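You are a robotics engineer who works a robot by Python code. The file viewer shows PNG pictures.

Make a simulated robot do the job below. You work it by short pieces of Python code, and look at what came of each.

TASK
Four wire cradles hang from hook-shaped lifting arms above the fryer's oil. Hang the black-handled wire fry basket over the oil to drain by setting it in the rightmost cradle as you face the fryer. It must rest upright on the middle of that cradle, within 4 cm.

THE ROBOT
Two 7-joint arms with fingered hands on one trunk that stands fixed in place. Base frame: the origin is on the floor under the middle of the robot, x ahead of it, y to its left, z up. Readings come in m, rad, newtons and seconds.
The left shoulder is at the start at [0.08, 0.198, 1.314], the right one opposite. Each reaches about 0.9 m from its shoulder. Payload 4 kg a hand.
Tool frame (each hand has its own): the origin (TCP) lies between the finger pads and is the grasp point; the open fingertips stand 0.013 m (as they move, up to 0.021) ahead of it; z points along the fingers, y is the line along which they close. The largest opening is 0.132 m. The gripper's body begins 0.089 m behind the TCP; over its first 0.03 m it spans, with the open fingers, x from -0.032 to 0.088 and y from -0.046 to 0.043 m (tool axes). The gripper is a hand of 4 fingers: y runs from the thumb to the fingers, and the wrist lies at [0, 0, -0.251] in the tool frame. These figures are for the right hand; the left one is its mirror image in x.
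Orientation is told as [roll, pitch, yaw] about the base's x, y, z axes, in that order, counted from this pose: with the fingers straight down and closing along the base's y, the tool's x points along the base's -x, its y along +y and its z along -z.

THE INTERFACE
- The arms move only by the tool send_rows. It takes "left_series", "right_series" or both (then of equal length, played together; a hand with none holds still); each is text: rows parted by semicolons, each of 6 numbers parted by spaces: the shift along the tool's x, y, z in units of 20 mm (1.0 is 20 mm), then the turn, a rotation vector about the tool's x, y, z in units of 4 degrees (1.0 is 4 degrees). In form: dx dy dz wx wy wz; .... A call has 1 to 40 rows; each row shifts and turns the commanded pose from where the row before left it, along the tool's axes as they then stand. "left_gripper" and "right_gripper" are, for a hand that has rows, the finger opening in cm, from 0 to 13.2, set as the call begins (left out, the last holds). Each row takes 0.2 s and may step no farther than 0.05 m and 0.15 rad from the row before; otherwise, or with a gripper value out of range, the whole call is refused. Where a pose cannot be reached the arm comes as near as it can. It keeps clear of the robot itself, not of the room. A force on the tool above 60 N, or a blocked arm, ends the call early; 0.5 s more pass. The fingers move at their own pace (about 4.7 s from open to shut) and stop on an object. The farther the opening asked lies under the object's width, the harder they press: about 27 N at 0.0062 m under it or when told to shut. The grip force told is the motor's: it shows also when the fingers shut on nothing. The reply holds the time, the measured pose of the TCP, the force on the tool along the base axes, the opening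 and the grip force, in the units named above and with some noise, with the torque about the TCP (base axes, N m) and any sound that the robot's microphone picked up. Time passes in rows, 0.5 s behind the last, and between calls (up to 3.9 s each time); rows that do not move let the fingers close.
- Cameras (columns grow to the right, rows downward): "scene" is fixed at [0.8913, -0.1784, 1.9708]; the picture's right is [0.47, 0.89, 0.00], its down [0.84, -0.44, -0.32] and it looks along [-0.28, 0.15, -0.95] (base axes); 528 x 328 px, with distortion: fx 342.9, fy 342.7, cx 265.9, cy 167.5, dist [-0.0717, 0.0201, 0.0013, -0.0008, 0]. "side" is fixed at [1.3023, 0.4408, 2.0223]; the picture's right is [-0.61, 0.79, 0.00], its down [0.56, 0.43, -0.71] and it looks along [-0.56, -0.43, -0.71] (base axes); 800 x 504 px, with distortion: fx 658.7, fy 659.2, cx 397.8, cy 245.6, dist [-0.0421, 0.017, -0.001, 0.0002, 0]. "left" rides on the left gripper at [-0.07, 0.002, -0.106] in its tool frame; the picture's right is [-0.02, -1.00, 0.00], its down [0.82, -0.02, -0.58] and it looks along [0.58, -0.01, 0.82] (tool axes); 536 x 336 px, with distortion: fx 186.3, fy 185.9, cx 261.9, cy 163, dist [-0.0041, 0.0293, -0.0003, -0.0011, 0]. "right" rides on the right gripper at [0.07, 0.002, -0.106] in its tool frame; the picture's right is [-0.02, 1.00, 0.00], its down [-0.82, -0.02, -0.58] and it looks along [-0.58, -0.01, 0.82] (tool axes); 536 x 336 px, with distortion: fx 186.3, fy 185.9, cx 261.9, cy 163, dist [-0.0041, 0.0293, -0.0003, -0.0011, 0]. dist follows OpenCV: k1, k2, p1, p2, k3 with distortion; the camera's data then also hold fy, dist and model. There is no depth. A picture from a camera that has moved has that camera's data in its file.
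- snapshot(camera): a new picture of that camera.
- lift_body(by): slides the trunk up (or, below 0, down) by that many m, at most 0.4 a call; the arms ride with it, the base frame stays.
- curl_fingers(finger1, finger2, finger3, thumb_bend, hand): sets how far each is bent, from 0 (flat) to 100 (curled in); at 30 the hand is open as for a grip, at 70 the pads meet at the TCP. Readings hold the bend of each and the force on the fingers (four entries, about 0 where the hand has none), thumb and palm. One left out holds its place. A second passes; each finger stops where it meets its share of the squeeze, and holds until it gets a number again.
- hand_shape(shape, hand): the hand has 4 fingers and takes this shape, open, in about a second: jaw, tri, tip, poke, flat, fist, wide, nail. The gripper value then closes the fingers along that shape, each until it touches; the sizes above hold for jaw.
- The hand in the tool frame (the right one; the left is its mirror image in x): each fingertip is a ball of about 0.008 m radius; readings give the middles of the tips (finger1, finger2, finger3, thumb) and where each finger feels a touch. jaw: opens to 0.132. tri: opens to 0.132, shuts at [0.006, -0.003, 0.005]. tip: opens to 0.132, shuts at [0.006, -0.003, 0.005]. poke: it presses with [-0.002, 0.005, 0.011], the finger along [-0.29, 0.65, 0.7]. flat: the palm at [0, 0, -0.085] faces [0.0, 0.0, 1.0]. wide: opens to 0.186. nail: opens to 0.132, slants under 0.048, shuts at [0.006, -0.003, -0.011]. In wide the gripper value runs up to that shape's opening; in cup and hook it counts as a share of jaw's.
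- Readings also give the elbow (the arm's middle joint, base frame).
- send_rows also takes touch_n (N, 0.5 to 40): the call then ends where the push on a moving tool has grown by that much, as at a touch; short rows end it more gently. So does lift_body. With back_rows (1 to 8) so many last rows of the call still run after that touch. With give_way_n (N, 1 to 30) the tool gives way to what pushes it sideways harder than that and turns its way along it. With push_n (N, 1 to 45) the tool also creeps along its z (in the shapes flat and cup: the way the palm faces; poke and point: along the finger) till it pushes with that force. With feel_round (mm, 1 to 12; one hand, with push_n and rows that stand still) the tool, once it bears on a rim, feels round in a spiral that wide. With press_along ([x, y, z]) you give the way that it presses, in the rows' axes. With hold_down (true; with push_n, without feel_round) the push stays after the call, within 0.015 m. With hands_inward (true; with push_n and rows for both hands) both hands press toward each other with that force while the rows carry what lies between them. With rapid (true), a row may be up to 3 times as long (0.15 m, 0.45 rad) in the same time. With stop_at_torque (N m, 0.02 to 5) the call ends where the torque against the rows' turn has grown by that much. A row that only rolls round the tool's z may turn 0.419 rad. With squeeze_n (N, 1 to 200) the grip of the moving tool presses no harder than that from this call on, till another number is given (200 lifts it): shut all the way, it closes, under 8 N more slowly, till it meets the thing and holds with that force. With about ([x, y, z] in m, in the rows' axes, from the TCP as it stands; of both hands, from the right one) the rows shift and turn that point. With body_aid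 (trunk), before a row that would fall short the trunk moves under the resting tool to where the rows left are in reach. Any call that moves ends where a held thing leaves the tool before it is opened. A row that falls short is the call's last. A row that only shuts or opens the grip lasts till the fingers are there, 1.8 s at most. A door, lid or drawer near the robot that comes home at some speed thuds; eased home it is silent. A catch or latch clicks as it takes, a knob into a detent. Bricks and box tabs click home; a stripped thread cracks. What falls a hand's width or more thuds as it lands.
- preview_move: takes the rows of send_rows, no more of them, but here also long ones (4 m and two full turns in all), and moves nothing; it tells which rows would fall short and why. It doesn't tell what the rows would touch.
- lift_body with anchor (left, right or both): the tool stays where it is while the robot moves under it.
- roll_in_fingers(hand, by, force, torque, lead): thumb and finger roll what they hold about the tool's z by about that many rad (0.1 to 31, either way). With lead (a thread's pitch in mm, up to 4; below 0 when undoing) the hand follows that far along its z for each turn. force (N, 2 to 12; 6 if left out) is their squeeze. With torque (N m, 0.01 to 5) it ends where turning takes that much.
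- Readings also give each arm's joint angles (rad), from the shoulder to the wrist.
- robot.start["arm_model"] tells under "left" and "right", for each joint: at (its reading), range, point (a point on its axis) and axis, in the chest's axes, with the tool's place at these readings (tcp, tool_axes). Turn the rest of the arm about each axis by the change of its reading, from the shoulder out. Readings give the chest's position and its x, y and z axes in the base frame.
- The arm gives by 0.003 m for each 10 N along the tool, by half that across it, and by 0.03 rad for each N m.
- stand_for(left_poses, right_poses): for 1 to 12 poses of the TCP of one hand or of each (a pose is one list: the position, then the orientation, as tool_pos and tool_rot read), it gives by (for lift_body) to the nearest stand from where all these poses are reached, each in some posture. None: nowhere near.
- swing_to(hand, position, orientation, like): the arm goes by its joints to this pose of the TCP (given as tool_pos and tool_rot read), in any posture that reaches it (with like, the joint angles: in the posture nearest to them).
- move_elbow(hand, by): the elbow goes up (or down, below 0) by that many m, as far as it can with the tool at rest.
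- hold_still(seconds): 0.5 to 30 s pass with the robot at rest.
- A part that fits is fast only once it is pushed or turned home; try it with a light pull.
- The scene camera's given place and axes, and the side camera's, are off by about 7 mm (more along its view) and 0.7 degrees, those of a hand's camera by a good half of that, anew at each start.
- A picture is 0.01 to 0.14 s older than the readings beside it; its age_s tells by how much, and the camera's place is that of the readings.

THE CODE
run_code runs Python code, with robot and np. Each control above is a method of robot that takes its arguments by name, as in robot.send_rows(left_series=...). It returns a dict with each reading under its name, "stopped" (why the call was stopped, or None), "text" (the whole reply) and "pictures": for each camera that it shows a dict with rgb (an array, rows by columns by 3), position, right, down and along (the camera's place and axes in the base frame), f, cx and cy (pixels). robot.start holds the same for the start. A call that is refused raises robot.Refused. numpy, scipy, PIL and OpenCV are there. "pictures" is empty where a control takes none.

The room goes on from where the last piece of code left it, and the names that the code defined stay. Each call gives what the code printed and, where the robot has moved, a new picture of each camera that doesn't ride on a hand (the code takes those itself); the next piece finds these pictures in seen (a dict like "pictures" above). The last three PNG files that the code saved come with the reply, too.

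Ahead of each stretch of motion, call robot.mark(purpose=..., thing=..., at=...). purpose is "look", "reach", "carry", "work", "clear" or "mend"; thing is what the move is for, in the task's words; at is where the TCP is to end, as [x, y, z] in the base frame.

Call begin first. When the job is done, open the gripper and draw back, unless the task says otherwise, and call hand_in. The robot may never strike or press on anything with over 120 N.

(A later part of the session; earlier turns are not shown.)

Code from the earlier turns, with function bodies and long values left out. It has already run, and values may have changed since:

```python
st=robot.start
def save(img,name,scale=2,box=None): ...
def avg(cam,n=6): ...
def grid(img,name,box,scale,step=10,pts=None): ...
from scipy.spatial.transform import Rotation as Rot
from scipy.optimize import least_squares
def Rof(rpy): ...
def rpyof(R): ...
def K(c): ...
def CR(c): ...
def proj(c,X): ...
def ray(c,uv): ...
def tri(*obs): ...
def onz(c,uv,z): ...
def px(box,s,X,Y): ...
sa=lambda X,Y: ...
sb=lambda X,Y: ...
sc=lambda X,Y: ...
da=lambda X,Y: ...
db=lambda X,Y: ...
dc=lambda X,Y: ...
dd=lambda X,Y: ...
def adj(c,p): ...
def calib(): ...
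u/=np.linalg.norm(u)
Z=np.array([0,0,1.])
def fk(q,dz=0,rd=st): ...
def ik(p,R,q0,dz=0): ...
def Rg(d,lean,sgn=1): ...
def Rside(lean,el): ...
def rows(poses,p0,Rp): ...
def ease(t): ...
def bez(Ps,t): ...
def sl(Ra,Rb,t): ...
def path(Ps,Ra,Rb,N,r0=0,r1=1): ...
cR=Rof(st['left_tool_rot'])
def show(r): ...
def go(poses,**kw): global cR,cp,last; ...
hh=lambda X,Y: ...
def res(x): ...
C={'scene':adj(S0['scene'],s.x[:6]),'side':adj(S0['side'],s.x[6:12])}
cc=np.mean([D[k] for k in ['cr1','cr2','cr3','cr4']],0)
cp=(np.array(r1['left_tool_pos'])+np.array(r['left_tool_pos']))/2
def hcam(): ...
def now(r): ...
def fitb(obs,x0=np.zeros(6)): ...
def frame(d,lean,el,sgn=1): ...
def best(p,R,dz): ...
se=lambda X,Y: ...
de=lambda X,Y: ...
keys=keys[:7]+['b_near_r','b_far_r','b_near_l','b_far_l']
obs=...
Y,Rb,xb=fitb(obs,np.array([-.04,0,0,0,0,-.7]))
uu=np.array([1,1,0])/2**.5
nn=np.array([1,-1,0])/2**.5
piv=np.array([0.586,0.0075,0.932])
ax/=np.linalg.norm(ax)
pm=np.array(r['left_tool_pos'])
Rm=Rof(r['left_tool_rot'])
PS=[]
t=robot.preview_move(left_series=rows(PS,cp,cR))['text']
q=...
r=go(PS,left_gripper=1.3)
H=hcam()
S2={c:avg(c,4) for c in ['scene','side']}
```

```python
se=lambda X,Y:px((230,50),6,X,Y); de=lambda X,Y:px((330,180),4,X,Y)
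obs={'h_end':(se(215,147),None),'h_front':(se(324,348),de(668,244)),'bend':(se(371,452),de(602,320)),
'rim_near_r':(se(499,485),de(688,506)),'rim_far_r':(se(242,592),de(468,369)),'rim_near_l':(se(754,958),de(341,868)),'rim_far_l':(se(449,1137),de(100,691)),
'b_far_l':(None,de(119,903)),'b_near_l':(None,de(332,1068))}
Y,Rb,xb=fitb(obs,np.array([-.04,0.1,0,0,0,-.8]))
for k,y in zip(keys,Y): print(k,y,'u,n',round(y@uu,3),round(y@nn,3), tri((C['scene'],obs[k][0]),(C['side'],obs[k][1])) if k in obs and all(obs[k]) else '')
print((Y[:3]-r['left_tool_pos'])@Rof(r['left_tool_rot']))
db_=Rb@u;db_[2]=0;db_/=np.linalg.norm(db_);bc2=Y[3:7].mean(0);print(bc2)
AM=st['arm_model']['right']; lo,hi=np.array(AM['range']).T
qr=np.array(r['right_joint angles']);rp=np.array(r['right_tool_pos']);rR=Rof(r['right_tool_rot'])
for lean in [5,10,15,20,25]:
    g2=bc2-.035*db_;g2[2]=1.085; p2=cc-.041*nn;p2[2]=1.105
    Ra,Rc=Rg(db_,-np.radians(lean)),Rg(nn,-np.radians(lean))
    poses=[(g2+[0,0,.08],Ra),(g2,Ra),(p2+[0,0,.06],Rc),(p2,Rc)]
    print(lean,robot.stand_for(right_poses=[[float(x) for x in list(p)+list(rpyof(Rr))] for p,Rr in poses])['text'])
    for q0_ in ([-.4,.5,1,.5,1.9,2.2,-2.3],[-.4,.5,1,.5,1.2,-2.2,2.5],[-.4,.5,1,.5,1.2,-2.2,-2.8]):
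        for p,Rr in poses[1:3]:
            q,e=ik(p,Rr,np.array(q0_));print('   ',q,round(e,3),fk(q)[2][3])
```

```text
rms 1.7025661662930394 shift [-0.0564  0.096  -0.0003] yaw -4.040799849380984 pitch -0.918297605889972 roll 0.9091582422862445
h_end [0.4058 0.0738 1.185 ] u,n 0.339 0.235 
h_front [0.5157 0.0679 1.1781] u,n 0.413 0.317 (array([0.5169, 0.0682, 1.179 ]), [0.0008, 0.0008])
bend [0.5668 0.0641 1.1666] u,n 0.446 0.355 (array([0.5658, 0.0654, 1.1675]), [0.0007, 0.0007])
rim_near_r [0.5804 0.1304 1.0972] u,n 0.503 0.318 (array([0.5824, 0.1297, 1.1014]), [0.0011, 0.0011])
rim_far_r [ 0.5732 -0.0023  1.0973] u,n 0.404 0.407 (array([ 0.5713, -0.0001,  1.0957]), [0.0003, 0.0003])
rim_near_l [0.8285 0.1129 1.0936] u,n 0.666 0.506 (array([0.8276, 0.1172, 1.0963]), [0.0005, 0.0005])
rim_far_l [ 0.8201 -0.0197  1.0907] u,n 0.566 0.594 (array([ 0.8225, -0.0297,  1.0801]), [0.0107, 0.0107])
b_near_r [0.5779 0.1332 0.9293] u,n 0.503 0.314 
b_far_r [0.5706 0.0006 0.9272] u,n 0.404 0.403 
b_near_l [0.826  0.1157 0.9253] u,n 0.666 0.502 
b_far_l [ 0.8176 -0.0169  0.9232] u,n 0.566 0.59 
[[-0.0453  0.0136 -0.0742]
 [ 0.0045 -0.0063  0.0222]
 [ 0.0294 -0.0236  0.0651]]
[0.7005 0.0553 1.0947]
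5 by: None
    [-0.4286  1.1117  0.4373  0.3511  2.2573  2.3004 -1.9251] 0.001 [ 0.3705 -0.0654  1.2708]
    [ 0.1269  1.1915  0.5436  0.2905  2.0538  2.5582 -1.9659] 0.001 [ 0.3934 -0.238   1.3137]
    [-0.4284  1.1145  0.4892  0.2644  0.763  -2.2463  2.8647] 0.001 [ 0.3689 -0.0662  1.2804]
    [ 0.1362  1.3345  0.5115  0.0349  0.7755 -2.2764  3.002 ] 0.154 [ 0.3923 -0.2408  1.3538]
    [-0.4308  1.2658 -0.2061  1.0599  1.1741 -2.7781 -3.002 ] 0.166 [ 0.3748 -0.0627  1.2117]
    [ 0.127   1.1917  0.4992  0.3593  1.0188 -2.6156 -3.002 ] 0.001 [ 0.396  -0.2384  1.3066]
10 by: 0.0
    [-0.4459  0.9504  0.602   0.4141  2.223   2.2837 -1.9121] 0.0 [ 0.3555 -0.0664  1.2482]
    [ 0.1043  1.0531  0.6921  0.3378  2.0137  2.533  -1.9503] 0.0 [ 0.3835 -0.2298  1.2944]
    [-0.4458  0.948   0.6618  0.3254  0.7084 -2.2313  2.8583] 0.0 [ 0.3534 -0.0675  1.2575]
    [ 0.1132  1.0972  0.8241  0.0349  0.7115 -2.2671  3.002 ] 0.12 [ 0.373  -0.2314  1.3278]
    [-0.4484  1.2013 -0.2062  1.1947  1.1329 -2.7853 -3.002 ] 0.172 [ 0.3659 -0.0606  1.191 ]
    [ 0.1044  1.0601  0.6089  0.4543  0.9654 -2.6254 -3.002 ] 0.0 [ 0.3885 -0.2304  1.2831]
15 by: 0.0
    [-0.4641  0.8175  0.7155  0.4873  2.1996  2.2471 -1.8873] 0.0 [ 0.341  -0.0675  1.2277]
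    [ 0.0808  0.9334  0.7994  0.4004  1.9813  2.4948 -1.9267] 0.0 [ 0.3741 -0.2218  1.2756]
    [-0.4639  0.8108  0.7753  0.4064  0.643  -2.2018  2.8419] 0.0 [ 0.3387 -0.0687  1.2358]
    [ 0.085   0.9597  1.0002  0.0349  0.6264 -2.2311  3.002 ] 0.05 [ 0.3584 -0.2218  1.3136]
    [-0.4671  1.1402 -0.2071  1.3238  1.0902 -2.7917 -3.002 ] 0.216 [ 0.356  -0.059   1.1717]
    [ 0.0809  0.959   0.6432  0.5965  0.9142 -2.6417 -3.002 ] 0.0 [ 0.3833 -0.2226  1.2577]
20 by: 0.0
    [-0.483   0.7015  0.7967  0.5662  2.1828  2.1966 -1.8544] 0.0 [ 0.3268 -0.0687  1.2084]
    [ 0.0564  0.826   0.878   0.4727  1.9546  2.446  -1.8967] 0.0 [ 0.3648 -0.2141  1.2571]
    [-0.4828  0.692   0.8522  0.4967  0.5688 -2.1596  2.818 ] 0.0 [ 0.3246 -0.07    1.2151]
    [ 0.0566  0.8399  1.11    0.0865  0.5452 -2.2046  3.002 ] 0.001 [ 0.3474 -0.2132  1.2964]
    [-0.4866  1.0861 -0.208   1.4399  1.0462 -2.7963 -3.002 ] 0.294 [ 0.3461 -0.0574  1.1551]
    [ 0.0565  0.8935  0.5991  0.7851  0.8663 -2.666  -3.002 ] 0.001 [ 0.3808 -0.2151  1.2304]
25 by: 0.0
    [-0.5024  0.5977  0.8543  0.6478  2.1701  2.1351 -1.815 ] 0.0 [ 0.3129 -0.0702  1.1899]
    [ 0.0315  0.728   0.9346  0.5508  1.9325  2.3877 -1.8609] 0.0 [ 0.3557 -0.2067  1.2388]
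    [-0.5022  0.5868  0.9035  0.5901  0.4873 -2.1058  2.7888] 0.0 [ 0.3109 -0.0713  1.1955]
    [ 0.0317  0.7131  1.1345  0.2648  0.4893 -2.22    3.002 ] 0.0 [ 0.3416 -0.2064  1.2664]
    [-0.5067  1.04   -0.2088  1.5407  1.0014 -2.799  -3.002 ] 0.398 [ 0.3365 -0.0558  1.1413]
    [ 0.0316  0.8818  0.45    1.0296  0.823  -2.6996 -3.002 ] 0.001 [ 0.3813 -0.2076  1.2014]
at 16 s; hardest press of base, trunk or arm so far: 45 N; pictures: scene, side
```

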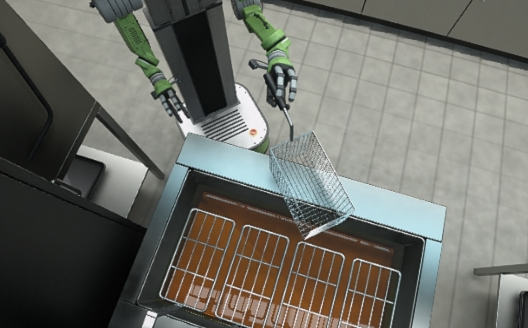

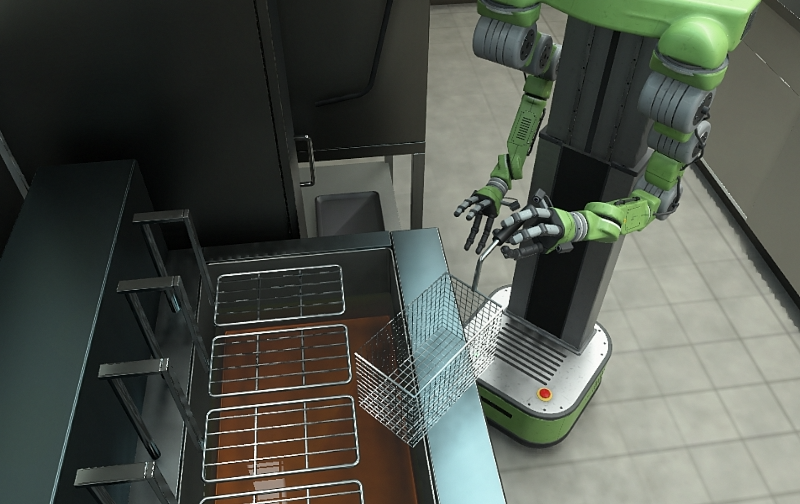

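```python
obs['b_far_l']=(se(449,1137),de(119,903));obs['rim_far_l']=(None,de(100,691))
Y,Rb,xb=fitb(obs,xb)
db_=Rb@u;db_[2]=0;db_/=np.linalg.norm(db_);bc2=Y[3:7].mean(0);print(bc2,Y[:3])
for a,b in [((160,545),(617,274)),((240,585),(625,368))]:
    X,e=tri((C['scene'],px((0,0),3,*a)),(C['side'],px((0,0),2,*b)));print('cab handle',X,e,X@uu,X@nn)
lean=np.radians(10)
g2=bc2-.035*db_;g2[2]=1.082
Ra=Rg(db_,-lean); pre2=g2-.07*Ra[:,2]
qg,e=ik(pre2,Ra,np.array([-.44,.95,.6,.42,2.2,2.3,-1.9]));print(qg,e)
def handpts(p,R,w=.082):
    L=[[x,y,z] for x in(-.035,.035) for y in(-w,0,w) for z in (.013,-.04)]+[[.088,0,-.1],[.088,0,-.13],[-.05,0,-.1]]+[[.05*np.cos(a),.05*np.sin(a),z] for a in np.arange(8)*np.pi/4 for z in(-.1,-.17,-.25)]
    return p+np.array(L)@R.T
def dbox(Pq,lo_,hi_): return np.linalg.norm(np.maximum(0,np.maximum(np.array(lo_)-Pq,Pq-np.array(hi_))),axis=1).min()
def dseg(Pq,a,b):
    t=np.clip((Pq-a)@(b-a)/((b-a)@(b-a)),0,1);return np.linalg.norm(Pq-a-t[:,None]*(b-a),axis=1).min()
F=np.array([uu,nn,Z]).T
Fb=np.array([db_,np.cross(Z,db_),Z]).T
def clear(p,R,Pj,w=.082):
    h=handpts(p,R,w);arm=np.vstack([np.linspace(Pj[i],Pj[i+1],6) for i in (2,3,4)])
    return np.round([dbox(h@F,[.1,.345,0],[1.05,1.2,.95]),dbox((h-bc2)@Fb,[-.127,-.068,-.17],[.127,.068,.003]),dseg(h,Y[0],Y[2])-.011,dseg(arm,Y[0],Y[2])-.075],3)
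Qs=[qr,np.array([-.15,-1.15,.6,2.25,.1,.55,-.4]),np.array([-.3,-.7,1.5,1.9,1.9,.5,-1.7]),np.array([-.15,.9,.8,.5,2.2,2.0,-1.9]),qg]
pr0,Rr0,_=fk(qr)
def dense(f,N):
    ts=np.linspace(0,1,200);ps=[f(t) for t in ts]
    s=np.r_[0,np.cumsum([np.hypot(np.linalg.norm(b[0]-a[0])/.05,Rot.from_matrix(a[1].T@b[1]).magnitude()/.15) for a,b in zip(ps,ps[1:])])]
    v=np.minimum(1,np.minimum(np.arange(1,N+1),np.arange(N,0,-1))/4);w=np.cumsum(v)/v.sum()
    print('len',s[-1]);return [f(np.interp(x*s[-1],s,ts)) for x in w]
def fr(t):
    p,R,Pj=fk(bez(Qs,t));return p+(rp-pr0)*(1-t),sl(np.eye(3),rR@Rr0.T,1-t)@R,Pj
JR=dense(fr,27)
for p,R,Pj in JR: print(p,R[:,2],R[:,0],clear(p,R,Pj))
JR=[(p,R) for p,R,_ in JR]
p2=cc-.041*nn;p2[2]=1.102;Rc=Rg(nn,-lean)
print(robot.preview_move(right_series=rows(JR+[(g2,Ra),(g2+[0,0,.07],Ra)]+path([g2+[0,0,.07],p2+[0,0,.05]],Ra,Rc,8)+[(p2,Rc),(p2+[0,0,.12],Rc)],rp,rR))['text'])
RL=Rot.from_euler('z',12,degrees=True).as_matrix()@cR
LP=[(cp,cR)]*4+path([cp,cp-.07*cR[:,2]+.025*cR[:,0],np.array([.39,.17,1.12])],cR,RL,9,.3,1)
print(robot.preview_move(left_series=rows(LP,cp,cR))['text'],LP[-1][0]-.251*RL[:,2])
```

```text
rms 0.5879304754747859 shift [-0.0573  0.0962 -0.0007] yaw -3.348169566487489 pitch -0.1039844505744751 roll 0.4148157672078762
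[0.701  0.0574 1.0974] [[0.4048 0.0731 1.1835]
 [0.5149 0.0685 1.1782]
 [0.5661 0.0652 1.1674]]
cab handle [ 0.3181 -0.6181  0.9926] [0.0033, 0.0033] -0.21215123319291046 0.661985782179577
cab handle [ 0.3223 -0.6167  0.8367] [0.0018, 0.0018] -0.2081489014688898 0.6639493737313539
[-0.4573  1.0297  0.7161  0.2996  2.1223  2.4259 -2.0189] 7.9748962223788e-05
len 32.375754757278834
[ 0.1815 -0.188   0.7986] [ 0.9737  0.086  -0.211 ] [-0.0561  0.9881  0.1438] [0.105 0.397 0.42  0.469]
[ 0.2046 -0.1889  0.816 ] [ 0.9835  0.0783 -0.1629] [-0.0574  0.99    0.1293] [0.086 0.377 0.398 0.47 ]
[ 0.238  -0.1908  0.8438] [ 0.994   0.0631 -0.0897] [-0.053   0.9925  0.1106] [0.059 0.352 0.368 0.472]
[ 0.2795 -0.1943  0.8839] [0.9993 0.0364 0.0093] [-0.0371  0.9949  0.0941] [0.027 0.322 0.33  0.473]
[ 0.3176 -0.199   0.9269] [0.9941 0.0028 0.1085] [-0.0126  0.9959  0.0901] [0.    0.288 0.299 0.442]
[ 0.3521 -0.2047  0.9721] [ 0.9778 -0.0381  0.206 ] [0.0173 0.9947 0.1017] [0.    0.248 0.275 0.404]
[ 0.383  -0.2115  1.0189] [ 0.9503 -0.0868  0.2989] [0.0492 0.9902 0.1313] [0.    0.222 0.263 0.365]
[ 0.4108 -0.2198  1.0661] [ 0.9122 -0.1444  0.3835] [0.0791 0.9803 0.181 ] [0.02  0.206 0.239 0.326]
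[ 0.4361 -0.2296  1.1125] [ 0.8651 -0.2123  0.4546] [0.1036 0.9621 0.2522] [0.043 0.198 0.212 0.286]
[ 0.4605 -0.2412  1.1561] [ 0.8127 -0.2918  0.5045] [0.1195 0.9307 0.3457] [0.052 0.197 0.197 0.247]
[ 0.4864 -0.2543  1.1942] [ 0.7623 -0.3821  0.5225] [0.1257 0.8792 0.4596] [0.072 0.193 0.19  0.208]
[ 0.5168 -0.2673  1.223 ] [ 0.7255 -0.4765  0.4966] [0.1253 0.801  0.5855] [0.105 0.202 0.189 0.171]
[ 0.553  -0.2767  1.2397] [ 0.7133 -0.5593  0.4222] [0.1282 0.6965 0.7061] [0.139 0.191 0.164 0.142]
[ 0.593  -0.2793  1.2448] [ 0.7256 -0.6146  0.3095] [0.1459 0.577  0.8037] [0.171 0.163 0.146 0.123]
[ 0.6335 -0.2738  1.2418] [ 0.7513 -0.6366  0.1739] [0.1842 0.4554 0.8711] [0.201 0.144 0.14  0.11 ]
[ 0.6713 -0.2609  1.2338] [ 0.7781 -0.6276  0.0264] [0.2432 0.3398 0.9086] [0.217 0.14  0.13  0.105]
[ 0.7043 -0.2413  1.223 ] [ 0.7959 -0.5921 -0.1265] [0.3204 0.2345 0.9179] [0.208 0.142 0.127 0.103]
[ 0.7307 -0.216   1.2108] [ 0.7969 -0.5352 -0.2803] [0.4119 0.1419 0.9002] [0.198 0.135 0.13  0.1  ]
[ 0.7489 -0.186   1.1985] [ 0.7755 -0.4623 -0.43  ] [0.5128 0.0639 0.8562] [0.189 0.105 0.133 0.098]
[ 0.7579 -0.1525  1.187 ] [ 0.7288 -0.3792 -0.5702] [0.6167 0.0014 0.7873] [0.183 0.074 0.144 0.096]
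[ 0.7571 -0.1166  1.1772] [ 0.6569 -0.2924 -0.695 ] [ 0.7166 -0.0449  0.6961] [0.179 0.039 0.139 0.095]
[ 0.7469 -0.0793  1.1695] [ 0.5632 -0.2082 -0.7997] [ 0.8059 -0.0755  0.5873] [0.178 0.028 0.135 0.093]
[ 0.7284 -0.0412  1.1638] [ 0.454  -0.1322 -0.8812] [ 0.8796 -0.0912  0.4669] [0.18  0.029 0.114 0.092]
[ 0.7029 -0.0022  1.1594] [ 0.3372 -0.0692 -0.9389] [ 0.935  -0.0919  0.3426] [0.182 0.032 0.092 0.09 ]
[0.6798 0.0282 1.1559] [ 0.2509 -0.0334 -0.9675] [ 0.9641 -0.0812  0.2529] [0.183 0.033 0.068 0.086]
[0.6628 0.0493 1.1528] [ 0.1976 -0.0163 -0.9802] [ 0.9779 -0.0671  0.1983] [0.183 0.033 0.048 0.081]
[0.6539 0.0601 1.1509] [ 0.1734 -0.0102 -0.9848] [ 0.9832 -0.0575  0.1737] [0.182 0.032 0.038 0.078]
every row is in reach
right fingertips at the last pose, as now bent (base frame): [[0.658, -0.356, 1.22], [0.633, -0.33, 1.214], [0.737, -0.226, 1.214], [0.762, -0.251, 1.22]]
left hand would fall short: row 8, 9, 10, 11, 12, 13 (row 8: the arm would meet the robot's body; short by 0.009 m and 0.0 rad; the last pose is in reach with the trunk moved by -0.5 m; with body_aid the robot looks for a place from which the rows are in reach)
left fingertips at the last pose, as now bent (base frame): [[0.387, 0.159, 1.14], [0.397, 0.192, 1.128], [0.403, 0.18, 1.101], [0.392, 0.147, 1.113]] [0.1552 0.2224 1.0485]
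at 16 s; hardest press of base, trunk or arm so far: 45 N; pictures: scene, side
```

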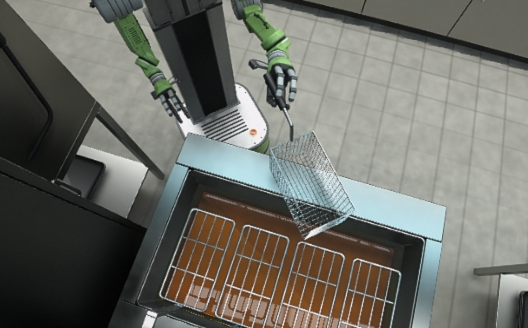

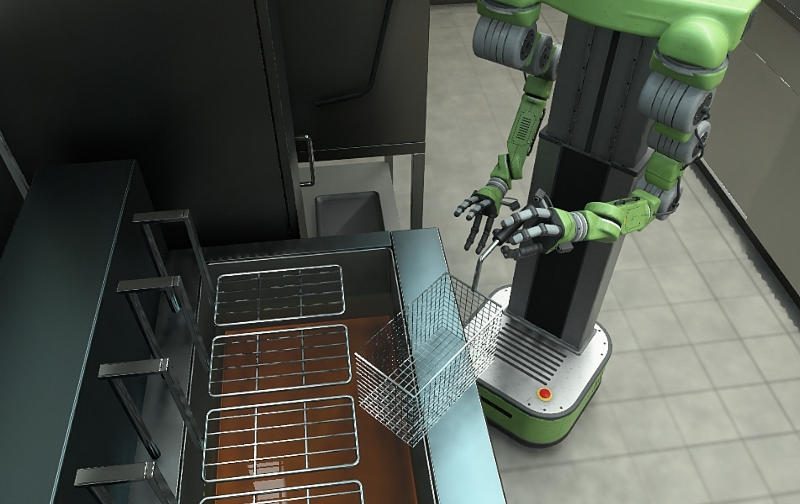

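```python
ts=np.linspace(0,1,25)
def cost(x):
    Qx=[qr]+list(x.reshape(-1,7))+[qg];o=[];prev=None
    for t in ts:
        q=bez(Qx,t);p,R,Pj=fk(q)
        h=handpts(p,R);arm=np.vstack([np.linspace(Pj[i],Pj[i+1],4) for i in (2,3,4)])
        c=np.array([dbox(h@F,[.1,.345,0],[1.05,1.2,.94]),dbox((h-bc2)@Fb,[-.127,-.068,-.17],[.127,.068,.003]),dseg(h,Y[0],Y[2])-.011,dbox(arm,[-.25,-.13,0],[0.0,.13,1.4])-.03,dbox(h,[-.25,-.13,0],[0.0,.13,1.4])])
        o+=list(60*np.maximum(0,np.array([.05,.032,.038,.02,.02])-c))+[3*max(0,.55-q[5])]
        if prev: o+=list((p-prev[0])*10)+list((q-prev[1])*1.5)+list(1.5*Rot.from_matrix(R@prev[2].T).as_rotvec())
        prev=(p,q,R)
    return np.array(o)
x0=np.array([[-.2,-1.14,-.2,2.5,.1,.6,-.4],[-.45,-1.14,1.3,2.4,1.9,.5,-1.7],[-.4,.5,.8,.8,2.2,2.0,-1.9]]).ravel()
s=least_squares(cost,x0,bounds=(np.tile(lo,3),np.tile(hi,3)),max_nfev=25)
Qs=[qr]+list(s.x.reshape(-1,7))+[qg];print(np.array(Qs))
JR=dense(fr,26)
for p,R,Pj in JR: print(p,R[:,2],R[:,0],clear(p,R,Pj))
JR=[(p,R) for p,R,_ in JR]
print(robot.preview_move(right_series=rows(JR+[(g2,Ra),(g2+[0,0,.07],Ra)]+path([g2+[0,0,.07],p2+[0,0,.05]],Ra,Rc,8)+[(p2,Rc),(p2+[0,0,.12],Rc)],rp,rR))['text'])
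RL=Rot.from_euler('z',22,degrees=True).as_matrix()@cR
LP=[(cp,cR)]*4+path([cp,cp-.06*cR[:,2]+.012*cR[:,0],np.array([.39,.16,1.12])],cR,RL,9,.1,1)
print(robot.preview_move(left_series=rows(LP,cp,cR))['text'],LP[-1][0]-.251*RL[:,2])
def fingers(w): 
    k=w/2+.008
    return np.vstack([np.linspace([x,s*k,.005],[x,s*(k+.013),-.019],4) for x in(-.018,.018) for s in(-1,1)]+[np.linspace([x,s*(k+.013),-.019],[x,s*.04,-.09],6) for x in(-.018,.018) for s in(-1,1)]+[[[-.07,0,-.1],[-.03,0,-.095],[-.05,0,-.1]]])
for (p,R),w in zip(LP,np.minimum(.07,.0136+.0056*np.arange(1,14))): print(p,p-.251*R[:,2],round(dseg(p+fingers(w)@R.T,Y[0],Y[1])-.019,3))
```

```text
[[-0.075  -0.983  -0.227   1.77   -0.26    0.901  -0.07  ]
 [-0.6655 -1.0934 -0.0984  2.5181  0.1583  1.3785 -0.4874]
 [-0.7021 -1.0849  1.3303  2.4196  1.6242  1.1031 -1.7862]
 [-0.4836  0.6698  0.9126  0.9801  1.3608  2.1928 -1.7055]
 [-0.4573  1.0297  0.7161  0.2996  2.1223  2.4259 -2.0189]]
len 30.46253275501554
[ 0.1768 -0.1882  0.8009] [ 0.9743  0.0943 -0.2045] [-0.0634  0.9863  0.1529] [0.11  0.401 0.421 0.47 ]
[ 0.191  -0.1892  0.8224] [ 0.9843  0.1026 -0.1436] [-0.0799  0.9846  0.1558] [0.101 0.392 0.401 0.472]
[ 0.2115 -0.1905  0.8554] [ 0.9927  0.1093 -0.0514] [-0.0997  0.982   0.1608] [0.088 0.381 0.374 0.476]
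[ 0.2371 -0.1922  0.9004] [0.9918 0.1059 0.0716] [-0.1168  0.9784  0.171 ] [0.068 0.359 0.342 0.479]
[ 0.2605 -0.1947  0.9463] [0.9776 0.0863 0.1922] [-0.123   0.9744  0.1884] [0.043 0.323 0.316 0.482]
[ 0.2818 -0.1984  0.9925] [0.9507 0.048  0.3065] [-0.1189  0.9689  0.2172] [0.022 0.293 0.298 0.456]
[ 0.301  -0.204   1.0381] [ 0.9123 -0.0116  0.4094] [-0.1053  0.9594  0.2619] [0.014 0.27  0.282 0.422]
[ 0.3188 -0.2119  1.0818] [ 0.8645 -0.0945  0.4937] [-0.0837  0.9414  0.3269] [0.04  0.252 0.263 0.384]
[ 0.3363 -0.222   1.1213] [ 0.8112 -0.2013  0.5491] [-0.0561  0.9078  0.4158] [0.075 0.239 0.245 0.341]
[ 0.3556 -0.2331  1.1538] [ 0.7593 -0.3276  0.5623] [-0.0249  0.8488  0.5282] [0.095 0.23  0.228 0.294]
[ 0.3794 -0.2417  1.1757] [ 0.7197 -0.4582  0.5216] [0.0078 0.7566 0.6539] [0.1   0.227 0.212 0.243]
[ 0.4096 -0.2432  1.186 ] [ 0.702  -0.5677  0.43  ] [0.0418 0.6356 0.7709] [0.12  0.207 0.194 0.19 ]
[ 0.4452 -0.2353  1.1882] [ 0.7059 -0.6378  0.3081] [0.0793 0.5035 0.8604] [0.142 0.184 0.154 0.139]
[ 0.4839 -0.219   1.1874] [ 0.7229 -0.6681  0.1764] [0.1234 0.3761 0.9184] [0.162 0.159 0.106 0.09 ]
[ 0.5238 -0.1968  1.1867] [ 0.744  -0.6667  0.0446] [0.1764 0.2604 0.9493] [0.176 0.125 0.069 0.047]
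[ 0.5634 -0.1708  1.1875] [ 0.7622 -0.6417 -0.0852] [0.2399 0.1577 0.958 ] [0.18  0.092 0.036 0.017]
[ 0.6014 -0.1425  1.1898] [ 0.7719 -0.5986 -0.2144] [0.3155 0.0677 0.9466] [0.184 0.068 0.033 0.013]
[ 0.6361 -0.1129  1.1931] [ 0.7672 -0.5407 -0.3451] [ 0.4043 -0.0099  0.9146] [0.189 0.057 0.052 0.014]
[ 0.6655 -0.0828  1.196 ] [ 0.7418 -0.4701 -0.4782] [ 0.5066 -0.0744  0.859 ] [0.195 0.045 0.068 0.018]
[ 0.6865 -0.0531  1.1968] [ 0.689  -0.3892 -0.6114] [ 0.619  -0.1228  0.7758] [0.199 0.048 0.073 0.026]
[ 0.6964 -0.0246  1.1936] [ 0.6058 -0.3019 -0.7361] [ 0.7323 -0.1502  0.6643] [0.2   0.05  0.08  0.037]
[0.6945 0.0018 1.1856] [ 0.4968 -0.2137 -0.8412] [ 0.8334 -0.1532  0.5311] [0.198 0.047 0.08  0.053]
[0.6829 0.0262 1.1736] [ 0.3718 -0.1288 -0.9194] [ 0.9125 -0.1314  0.3874] [0.192 0.042 0.07  0.067]
[0.6697 0.0435 1.1628] [ 0.2731 -0.0682 -0.9596] [ 0.9551 -0.1002  0.2789] [0.187 0.037 0.055 0.074]
[0.6594 0.0546 1.155 ] [ 0.2066 -0.0292 -0.978 ] [ 0.9754 -0.0729  0.2082] [0.184 0.035 0.044 0.077]
[0.6539 0.0601 1.1509] [ 0.1734 -0.0102 -0.9848] [ 0.9832 -0.0575  0.1737] [0.182 0.032 0.038 0.078]
every row is in reach
right fingertips at the last pose, as now bent (base frame): [[0.658, -0.356, 1.22], [0.633, -0.33, 1.214], [0.737, -0.226, 1.214], [0.762, -0.251, 1.22]]
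left hand would fall short: row 10, 11, 12 (row 10: joint 4 at its end (1 is at the shoulder); short by 0.022 m and 0.052 rad; another posture of the arm reaches the last pose; with body_aid the robot looks for a place from which the rows are in reach)
left fingertips at the last pose, as now bent (base frame): [[0.389, 0.149, 1.14], [0.393, 0.183, 1.128], [0.401, 0.172, 1.101], [0.396, 0.138, 1.113]] [0.1496 0.1708 1.0485]
[0.4952 0.0747 1.1802] [0.2764 0.1748 1.1087] 0.001
[0.4952 0.0747 1.1802] [0.2764 0.1748 1.1087] 0.003
[0.4952 0.0747 1.1802] [0.2764 0.1748 1.1087] 0.006
[0.4952 0.0747 1.1802] [0.2764 0.1748 1.1087] 0.007
[0.492  0.077  1.1787] [0.2732 0.1771 1.1072] 0.01
[0.4832 0.0835 1.1746] [0.2626 0.1793 1.1031] 0.012
[0.4702 0.0934 1.1681] [0.2455 0.1793 1.0966] 0.013
[0.4543 0.1059 1.1596] [0.2246 0.1778 1.0881] 0.018
[0.4368 0.1201 1.1496] [0.2027 0.1758 1.0781] 0.028
[0.4196 0.1345 1.1392] [0.1822 0.1738 1.0676] 0.041
[0.4046 0.1473 1.1296] [0.1653 0.1722 1.0581] 0.054
[0.394  0.1565 1.1227] [0.1539 0.1712 1.0512] 0.065
[0.39 0.16 1.12] [0.1496 0.1708 1.0485] 0.07
at 16 s; hardest press of base, trunk or arm so far: 45 N; pictures: scene, side
```

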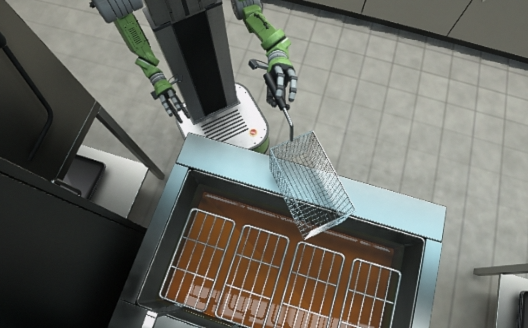

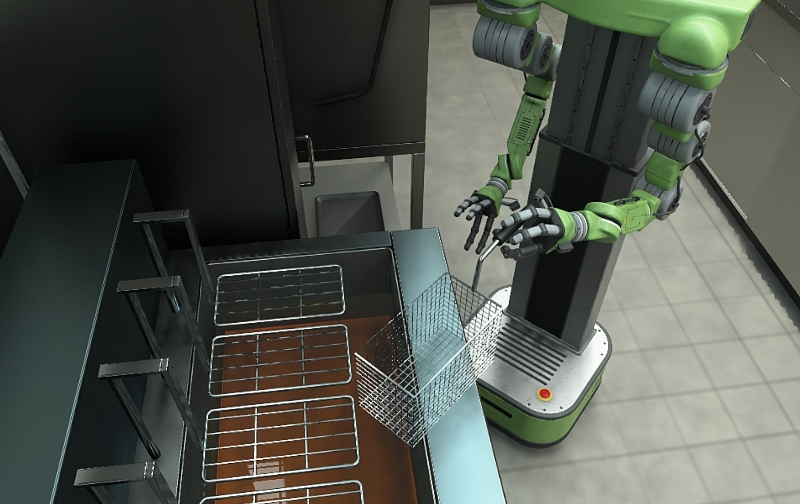

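```python
ts=np.linspace(0,1,34)
def cost(x):
    Qx=[qr]+list(x.reshape(-1,7))+[qg];o=[];prev=None
    for t in ts:
        q=bez(Qx,t);p,R,Pj=fk(q)
        h=handpts(p,R);arm=np.vstack([np.linspace(Pj[i],Pj[i+1],4) for i in (2,3,4)])
        c=np.array([dbox(h@F,[.1,.345,0],[1.05,1.2,.94]),dbox((h-bc2)@Fb,[-.127,-.068,-.17],[.127,.068,.003]),dseg(h,Y[0],Y[2])-.011,dbox(arm,[-.25,-.13,0],[0.0,.13,1.4])-.03,dbox(h,[-.25,-.13,0],[0.0,.13,1.4]),dseg(arm,Y[0],Y[2])-.075])
        o+=list(200*np.maximum(0,np.array([.05,.032,.038,.03,.025,.065])-c))+[3*max(0,.55-q[5])]+list(10*np.maximum(0,lo+.05-q))+list(10*np.maximum(0,q-hi+.1))
        if prev: o+=list((p-prev[0])*12)+list((q-prev[1])*1.2)+list(1.5*Rot.from_matrix(R@prev[2].T).as_rotvec())
        prev=(p,q,R)
    return np.array(o)
Qa=np.array(Qs);m=len(Qa)
Qe=np.array([Qa[i-1]*i/m+Qa[i]*(1-i/m) for i in range(1,m)])
s=least_squares(cost,Qe.ravel(),max_nfev=30)
Qs=[qr]+list(s.x.reshape(-1,7))+[qg];print(np.array(Qs))
JR=dense(fr,26)
for p,R,Pj in JR: print(p,R[:,2],R[:,0],clear(p,R,Pj))
JR=[(p,R) for p,R,_ in JR]
print(robot.preview_move(right_series=rows(JR+[(g2,Ra),(g2+[0,0,.07],Ra)]+path([g2+[0,0,.07],p2+[0,0,.05]],Ra,Rc,8)+[(p2,Rc),(p2+[0,0,.12],Rc)],rp,rR))['text'])
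RL=Rot.from_euler('z',6,degrees=True).as_matrix()@cR
LP=[(cp,cR)]*4+path([cp,cp-.06*cR[:,2]+.005*cR[:,0],np.array([.375,.12,1.11])],cR,RL,8,.1,1)
print(robot.preview_move(left_series=rows(LP,cp,cR))['text'],LP[-1][0]-.251*RL[:,2])
for (p,R),w in zip(LP,np.minimum(.07,.0136+.0056*np.arange(1,14))): print(p,p-.251*R[:,2],round(dseg(p+fingers(w)@R.T,Y[0],Y[1])-.019,3))
```

```text
[[-0.075  -0.983  -0.227   1.77   -0.26    0.901  -0.07  ]
 [-0.2978 -1.1841 -0.092   2.4087  0.5353  1.9138 -0.3205]
 [-1.0657 -1.3174  0.745   2.3203  1.1644  1.3719 -0.9779]
 [-1.1171 -0.8614  1.2575  2.1257  1.9242  2.0519 -1.4731]
 [-0.1501  0.3732  1.2389  1.4942  2.1241  2.5902 -1.7082]
 [-0.4573  1.0297  0.7161  0.2996  2.1223  2.4259 -2.0189]]
len 32.1569531145339
[ 0.1747 -0.1911  0.8007] [ 0.976   0.0776 -0.2037] [-0.0436  0.9852  0.1662] [0.111 0.405 0.424 0.47 ]
[ 0.1843 -0.1984  0.8215] [ 0.9885  0.0528 -0.1415] [-0.0242  0.9803  0.1965] [0.106 0.403 0.412 0.471]
[ 0.1972 -0.2104  0.8532] [ 0.9988  0.0117 -0.0486] [0.0005 0.97   0.2435] [0.103 0.405 0.399 0.474]
[ 0.2118 -0.228   0.8955] [ 0.9961 -0.0504  0.0718] [0.0258 0.9506 0.3095] [0.082 0.389 0.389 0.477]
[ 0.2239 -0.2473  0.9374] [ 0.9753 -0.1213  0.1848] [0.0428 0.9238 0.3805] [0.06  0.367 0.389 0.481]
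[ 0.2345 -0.2679  0.9779] [ 0.9372 -0.202   0.2845] [0.052  0.8872 0.4585] [0.05  0.356 0.385 0.486]
[ 0.2449 -0.2892  1.0157] [ 0.8843 -0.2944  0.3625] [0.0542 0.8357 0.5466] [0.057 0.353 0.368 0.468]
[ 0.2575 -0.3097  1.0483] [ 0.8226 -0.4002  0.404 ] [0.051  0.7596 0.6485] [0.084 0.351 0.357 0.435]
[ 0.276  -0.3252  1.0712] [ 0.7662 -0.5136  0.3862] [0.0478 0.645  0.7628] [0.096 0.347 0.345 0.393]
[ 0.3014 -0.3281  1.0795] [ 0.7362 -0.6087  0.2959] [0.0559 0.4904 0.8697] [0.082 0.333 0.328 0.344]
[ 0.3294 -0.3153  1.0757] [ 0.7363 -0.6577  0.1591] [0.0837 0.3219 0.9431] [0.067 0.305 0.306 0.297]
[ 0.3561 -0.2904  1.0669] [ 0.7518 -0.6593  0.0099] [0.129  0.1618 0.9784] [0.065 0.27  0.27  0.255]
[ 0.3803 -0.2574  1.058 ] [ 0.7702 -0.6233 -0.1348] [0.1865 0.018  0.9823] [0.061 0.232 0.234 0.218]
[ 0.4026 -0.2188  1.0517] [ 0.785  -0.5587 -0.2677] [ 0.2516 -0.1073  0.9619] [0.06  0.189 0.198 0.183]
[ 0.4239 -0.1767  1.0501] [ 0.7929 -0.4724 -0.3849] [ 0.3209 -0.2133  0.9228] [0.061 0.143 0.158 0.15 ]
[ 0.4454 -0.1327  1.0545] [ 0.7929 -0.3702 -0.4841] [ 0.3914 -0.2994  0.8702] [0.06  0.096 0.118 0.119]
[ 0.4688 -0.0887  1.0664] [ 0.7844 -0.2582 -0.564 ] [ 0.4612 -0.3651  0.8087] [0.067 0.05  0.078 0.091]
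[ 0.4961 -0.0473  1.087 ] [ 0.7673 -0.1435 -0.625 ] [ 0.5288 -0.4097  0.7433] [0.083 0.029 0.041 0.07 ]
[ 0.5296 -0.0123  1.1166] [ 0.7406 -0.0356 -0.671 ] [ 0.594  -0.4324  0.6785] [0.11  0.032 0.018 0.065]
[0.5704 0.012  1.1535] [ 0.7001  0.053  -0.7121] [ 0.6593 -0.4312  0.616 ] [0.145 0.027 0.026 0.061]
[0.6166 0.023  1.19  ] [ 0.6327  0.1079 -0.7668] [ 0.7334 -0.4013  0.5488] [0.184 0.046 0.032 0.063]
[0.6566 0.027  1.2079] [ 0.514   0.1149 -0.8501] [ 0.8272 -0.3288  0.4557] [0.209 0.067 0.063 0.075]
[0.6701 0.037  1.1942] [ 0.3657  0.0782 -0.9275] [ 0.9132 -0.2227  0.3413] [0.208 0.063 0.068 0.086]
[0.6656 0.0482 1.1739] [ 0.2638  0.0373 -0.9639] [ 0.9565 -0.1396  0.2564] [0.196 0.051 0.057 0.084]
[0.6584 0.0561 1.1587] [ 0.2023  0.0063 -0.9793] [ 0.9759 -0.0848  0.2011] [0.187 0.039 0.045 0.081]
[0.6539 0.0601 1.1509] [ 0.1734 -0.0102 -0.9848] [ 0.9832 -0.0575  0.1737] [0.182 0.032 0.038 0.078]
every row is in reach
right fingertips at the last pose, as now bent (base frame): [[0.658, -0.356, 1.22], [0.633, -0.331, 1.214], [0.737, -0.226, 1.214], [0.762, -0.251, 1.22]]
every row is in reach
left fingertips at the last pose, as now bent (base frame): [[0.371, 0.109, 1.13], [0.384, 0.141, 1.119], [0.389, 0.129, 1.092], [0.374, 0.097, 1.103]] [0.1469 0.1967 1.0385]
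[0.4952 0.0747 1.1802] [0.2764 0.1748 1.1087] 0.001
[0.4952 0.0747 1.1802] [0.2764 0.1748 1.1087] 0.003
[0.4952 0.0747 1.1802] [0.2764 0.1748 1.1087] 0.006
[0.4952 0.0747 1.1802] [0.2764 0.1748 1.1087] 0.007
[0.4909 0.0771 1.1785] [0.272  0.1771 1.107 ] 0.01
[0.4791 0.0832 1.1735] [0.2595 0.1816 1.102 ] 0.011
[0.4616 0.0913 1.1651] [0.2405 0.1863 1.0936] 0.009
[0.4402 0.1    1.1533] [0.2172 0.1905 1.0818] 0.01
[0.4174 0.108  1.1393] [0.1926 0.1936 1.0678] 0.015
[0.3965 0.1143 1.1253] [0.17   0.1955 1.0538] 0.027
[0.381  0.1185 1.1144] [0.1534 0.1964 1.0429] 0.041
[0.375 0.12  1.11 ] [0.1469 0.1967 1.0385] 0.048
at 16 s; hardest press of base, trunk or arm so far: 45 N; pictures: scene, side
```

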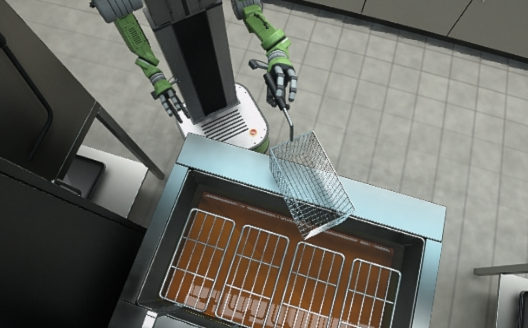

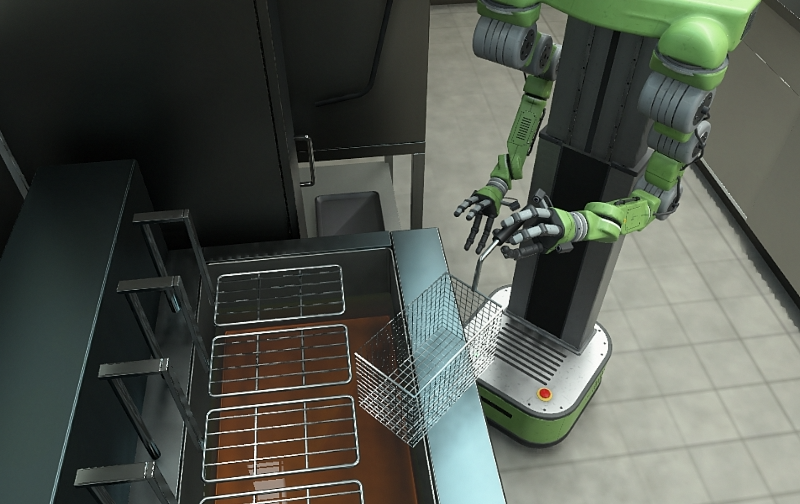

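```python
LP=[(cp,cR)]*5+path([cp,cp-.07*cR[:,2]+.012*cR[:,0]+[0,0,.012],np.array([.375,.12,1.12])],cR,RL,8,.1,1)
t=robot.preview_move(left_series=rows(LP,cp,cR))['text'];print(t)
print([round(dseg(p+fingers(w)@R.T,Y[0],Y[1])-.019,3) for (p,R),w in zip(LP,np.minimum(.08,.0136+.0056*np.arange(1,14)))])
if t.startswith('every'):
    robot.mark(purpose='clear',thing='black handle of the wire fry basket',at=[.375,.12,1.12])
    r=go(LP,left_gripper=8)
from scipy.interpolate import CubicSpline
def zx(z,x):
    z=np.array(z)/np.linalg.norm(z);x=np.array(x)-z*(z@x);x/=np.linalg.norm(x);return np.array([x,np.cross(z,x),z]).T
def handpts(p,R,w=.082):
    L=[[x,y,z] for x in(-.035,0,.035) for y in np.linspace(-w,w,9) for z in (.013,-.015,-.04)]+[[x,y,-.08] for x in(-.035,0,.035) for y in np.linspace(-.06,.06,7)]+[[.088,0,-.09],[.088,0,-.13],[.06,0,-.1],[-.05,0,-.1]]+[[.05*np.cos(a),.05*np.sin(a),z] for a in np.arange(12)*np.pi/6 for z in np.linspace(-.1,-.27,7)]
    return p+np.array(L)@R.T
Ks=[((0.222,-0.22,0.96),(0.97,-0.05,0.22),(-0.03,0.95,0.3)),((0.31,-0.27,1.115),(0.80,-0.42,0.42),(0,0.72,0.69)),((0.49,-0.255,1.20),(0.76,-0.64,0.08),(0.17,0.31,0.93)),((0.65,-0.15,1.21),(0.70,-0.44,-0.56),(0.6,-0.03,0.8)),((0.68,-0.005,1.185),(0.34,-0.12,-0.93),(0.93,-0.12,0.36))]
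qr=np.array(r['right_joint angles']);rp=np.array(r['right_tool_pos']);rR=Rof(r['right_tool_rot']);pr0,Rr0,_=fk(qr)
seeds=[[-.3,-1.1,.3,2.2,.6,1.3,-.6],[-.6,-1,.7,2.2,1.1,1.5,-1.0],[-.55,-.4,1,1.8,1.5,1.8,-1.3],[-.4,.4,1,1.1,1.8,2.1,-1.7],[-.4,.9,.8,.5,2,2.4,-1.9]]
Qk=[qr]+[ik(np.array(p),zx(z,x),np.array(s_))[0] for (p,z,x),s_ in zip(Ks,seeds)]+[qg];Qk=np.array(Qk);print(Qk)
tt=np.r_[0,np.cumsum(np.linalg.norm(np.diff(Qk,axis=0),axis=1)**.7)];sp=CubicSpline(tt/tt[-1],Qk,bc_type='natural')
def fr(t):
    p,R,Pj=fk(sp(t));return p+(rp-pr0)*(1-t),sl(np.eye(3),rR@Rr0.T,1-t)@R,Pj
JR=dense(fr,26)
for p,R,Pj in JR: print(p,R[:,2],R[:,0],clear(p,R,Pj))
JR=[(p,R) for p,R,_ in JR]
print(robot.preview_move(right_series=rows(JR+[(g2,Ra),(g2+[0,0,.07],Ra)]+path([g2+[0,0,.07],p2+[0,0,.05]],Ra,Rc,8)+[(p2,Rc),(p2+[0,0,.12],Rc)],rp,rR))['text'])
S2={c:avg(c,3) for c in ['scene','side']}
grid(S2['scene']['rgb'],'a.png',(230,50,400,250),5,pts=proj(C['scene'],Y))
grid(S2['side']['rgb'],'b.png',(330,180,600,470),4,20,pts=proj(C['side'],Y))
```

```text
every row is in reach
left fingertips at the last pose, as now bent (base frame): [[0.371, 0.11, 1.141], [0.384, 0.141, 1.129], [0.389, 0.129, 1.102], [0.375, 0.097, 1.114]]
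[np.float64(0.001), np.float64(0.003), np.float64(0.006), np.float64(0.007), np.float64(0.007), np.float64(0.012), np.float64(0.013), np.float64(0.017), np.float64(0.019), np.float64(0.021), np.float64(0.03), np.float64(0.041), np.float64(0.045)]
None
time_s: 20.6
left_tool_pos: [0.3751, 0.1218, 1.1195]
left_tool_rot: [1.876, -0.327, -1.991]
left_contact_force: [-0.4, -0.8, 0.6]
left_ft_torque: [0.0, -0.01, -0.01]
left_gripper_width: 0.0797
left_gripper_force: 0.0
left_shape: jaw
left_bend: [46.0, 46.0, 46.0, 46.0]
left_finger forces: [0.0, 0.1, 0.1, 0.0, 0.0, 0.0]
left_fingertips: [[-0.0173, 0.0487, 0.0067], [0.0181, 0.0486, 0.0048], [0.0185, -0.048, 0.0051], [-0.0176, -0.0479, 0.0048]]
left_joint angles: [0.007, -0.92, 0.049, 2.468, 2.391, -0.48, -1.756]
left_elbow: [-0.1589, 0.1956, 1.0758]
left joints allow a turn about the tool's z of: [1.222, -4.887]
trunk travel left (down, up): [-0.723, 0.117]
chest position: [-0.0016, -0.0001, 1.314]
chest axes: [[1.0, 0.0, 0.0011], [0.0, 1.0, 0.0001], [-0.0011, -0.0001, 1.0]]
hardest press of base, trunk or arm so far: 45 N
cmd [0.375 0.12  1.12 ] [ 1.8753 -0.3166 -1.9926]
[[-0.075  -0.983  -0.229   1.766  -0.26    0.902  -0.07  ]
 [-0.0908 -1.1519 -0.0163  1.954  -0.164   1.1929 -0.1294]
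 [-0.8806 -1.1519  0.3515  2.182   0.5548  1.7676 -0.9813]
 [-0.4468 -0.6527  0.9112  1.9528  1.368   1.4012 -1.4167]
 [-0.3837  0.1864  1.1184  1.1471  1.6856  2.0932 -2.0356]
 [-0.4099  0.8971  0.8635  0.4162  1.9536  2.4216 -2.0626]
 [-0.4573  1.0297  0.7161  0.2996  2.1223  2.4259 -2.0189]]
len 32.19148273947344
[ 0.1748 -0.1893  0.8018] [ 0.9759  0.0785 -0.2038] [-0.0453  0.9856  0.1629] [0.111 0.404 0.422 0.47 ]
[ 0.185  -0.1932  0.8247] [ 0.9884  0.0566 -0.1413] [-0.0296  0.9821  0.1862] [0.106 0.399 0.406 0.472]
[ 0.1983 -0.1997  0.86  ] [ 0.9987  0.0235 -0.0462] [-0.0127  0.9752  0.221 ] [0.1   0.397 0.386 0.474]
[ 0.212  -0.2093  0.9084] [ 0.9964 -0.0169  0.0831] [-0.0057  0.9645  0.2644] [0.084 0.381 0.367 0.478]
[ 0.2215 -0.2193  0.9578] [ 0.9755 -0.0479  0.2146] [-0.0195  0.9533  0.3016] [0.064 0.358 0.357 0.484]
[ 0.2273 -0.2295  1.0072] [ 0.9359 -0.0688  0.3454] [-0.0537  0.9415  0.3329] [0.049 0.347 0.345 0.491]
[ 0.2314 -0.2415  1.0551] [ 0.8785 -0.0937  0.4685] [-0.0976  0.9247  0.368 ] [0.069 0.342 0.322 0.474]
[ 0.2392 -0.2579  1.0987] [ 0.8101 -0.1497  0.5669] [-0.1347  0.8935  0.4285] [0.102 0.337 0.303 0.449]
[ 0.2634 -0.2754  1.1247] [ 0.7696 -0.2711  0.5782] [-0.1205  0.8275  0.5484] [0.112 0.324 0.295 0.408]
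[ 0.2993 -0.2741  1.1201] [ 0.792  -0.3923  0.4678] [-0.0276  0.7424  0.6695] [0.092 0.295 0.284 0.358]
[ 0.335  -0.2585  1.1107] [ 0.8157 -0.4788  0.3247] [0.0842 0.6536 0.7522] [0.075 0.259 0.258 0.305]
[ 0.3776 -0.2411  1.1155] [ 0.8167 -0.5429  0.1955] [0.1674 0.5473 0.8201] [0.085 0.217 0.219 0.241]
[ 0.426  -0.2363  1.1426] [ 0.8001 -0.5871  0.1234] [0.1879 0.4405 0.8779] [0.119 0.188 0.187 0.178]
[ 0.4706 -0.2473  1.1823] [ 0.7749 -0.6247  0.0959] [0.1704 0.3527 0.9202] [0.165 0.185 0.149 0.135]
[ 0.5152 -0.2628  1.2209] [ 0.7495 -0.6606  0.0438] [0.174  0.2604 0.9497] [0.21  0.198 0.126 0.114]
[ 0.5615 -0.2578  1.235 ] [ 0.7457 -0.6592 -0.0967] [0.2573 0.151  0.9545] [0.227 0.191 0.122 0.109]
[ 0.5966 -0.2323  1.2302] [ 0.7493 -0.6123 -0.2523] [0.3685 0.069  0.9271] [0.222 0.164 0.123 0.104]
[ 0.6235 -0.1981  1.2211] [ 0.7407 -0.5427 -0.3961] [0.4786 0.0125 0.878 ] [0.213 0.132 0.132 0.095]
[ 0.6452 -0.1597  1.2123] [ 0.7124 -0.4612 -0.5289] [ 0.584  -0.0281  0.8113] [0.207 0.1   0.132 0.085]
[ 0.6643 -0.1203  1.2064] [ 0.658  -0.3749 -0.6531] [ 0.6848 -0.0628  0.7261] [0.205 0.066 0.107 0.079]
[ 0.6795 -0.0818  1.203 ] [ 0.5724 -0.2874 -0.768 ] [ 0.7804 -0.0967  0.6178] [0.208 0.057 0.093 0.078]
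[ 0.6857 -0.0438  1.198 ] [ 0.4585 -0.2005 -0.8658] [ 0.8651 -0.1225  0.4865] [0.21  0.06  0.086 0.086]
[ 0.6796 -0.0035  1.1845] [ 0.3371 -0.1173 -0.9342] [ 0.9291 -0.1191  0.3502] [0.204 0.054 0.075 0.091]
[0.6687 0.0285 1.1684] [ 0.2547 -0.0609 -0.9651] [ 0.9613 -0.0927  0.2596] [0.194 0.043 0.058 0.086]
[0.6592 0.0497 1.1567] [ 0.2009 -0.0265 -0.9793] [ 0.9769 -0.0696  0.2023] [0.186 0.036 0.045 0.081]
[0.6539 0.0601 1.1509] [ 0.1734 -0.0102 -0.9848] [ 0.9832 -0.0575  0.1737] [0.182 0.032 0.038 0.078]
every row is in reach
right fingertips at the last pose, as now bent (base frame): [[0.658, -0.356, 1.22], [0.633, -0.331, 1.213], [0.738, -0.226, 1.213], [0.763, -0.251, 1.22]]
at 21 s; hardest press of base, trunk or arm so far: 45 N; pictures: scene, side, a.png, b.png
```

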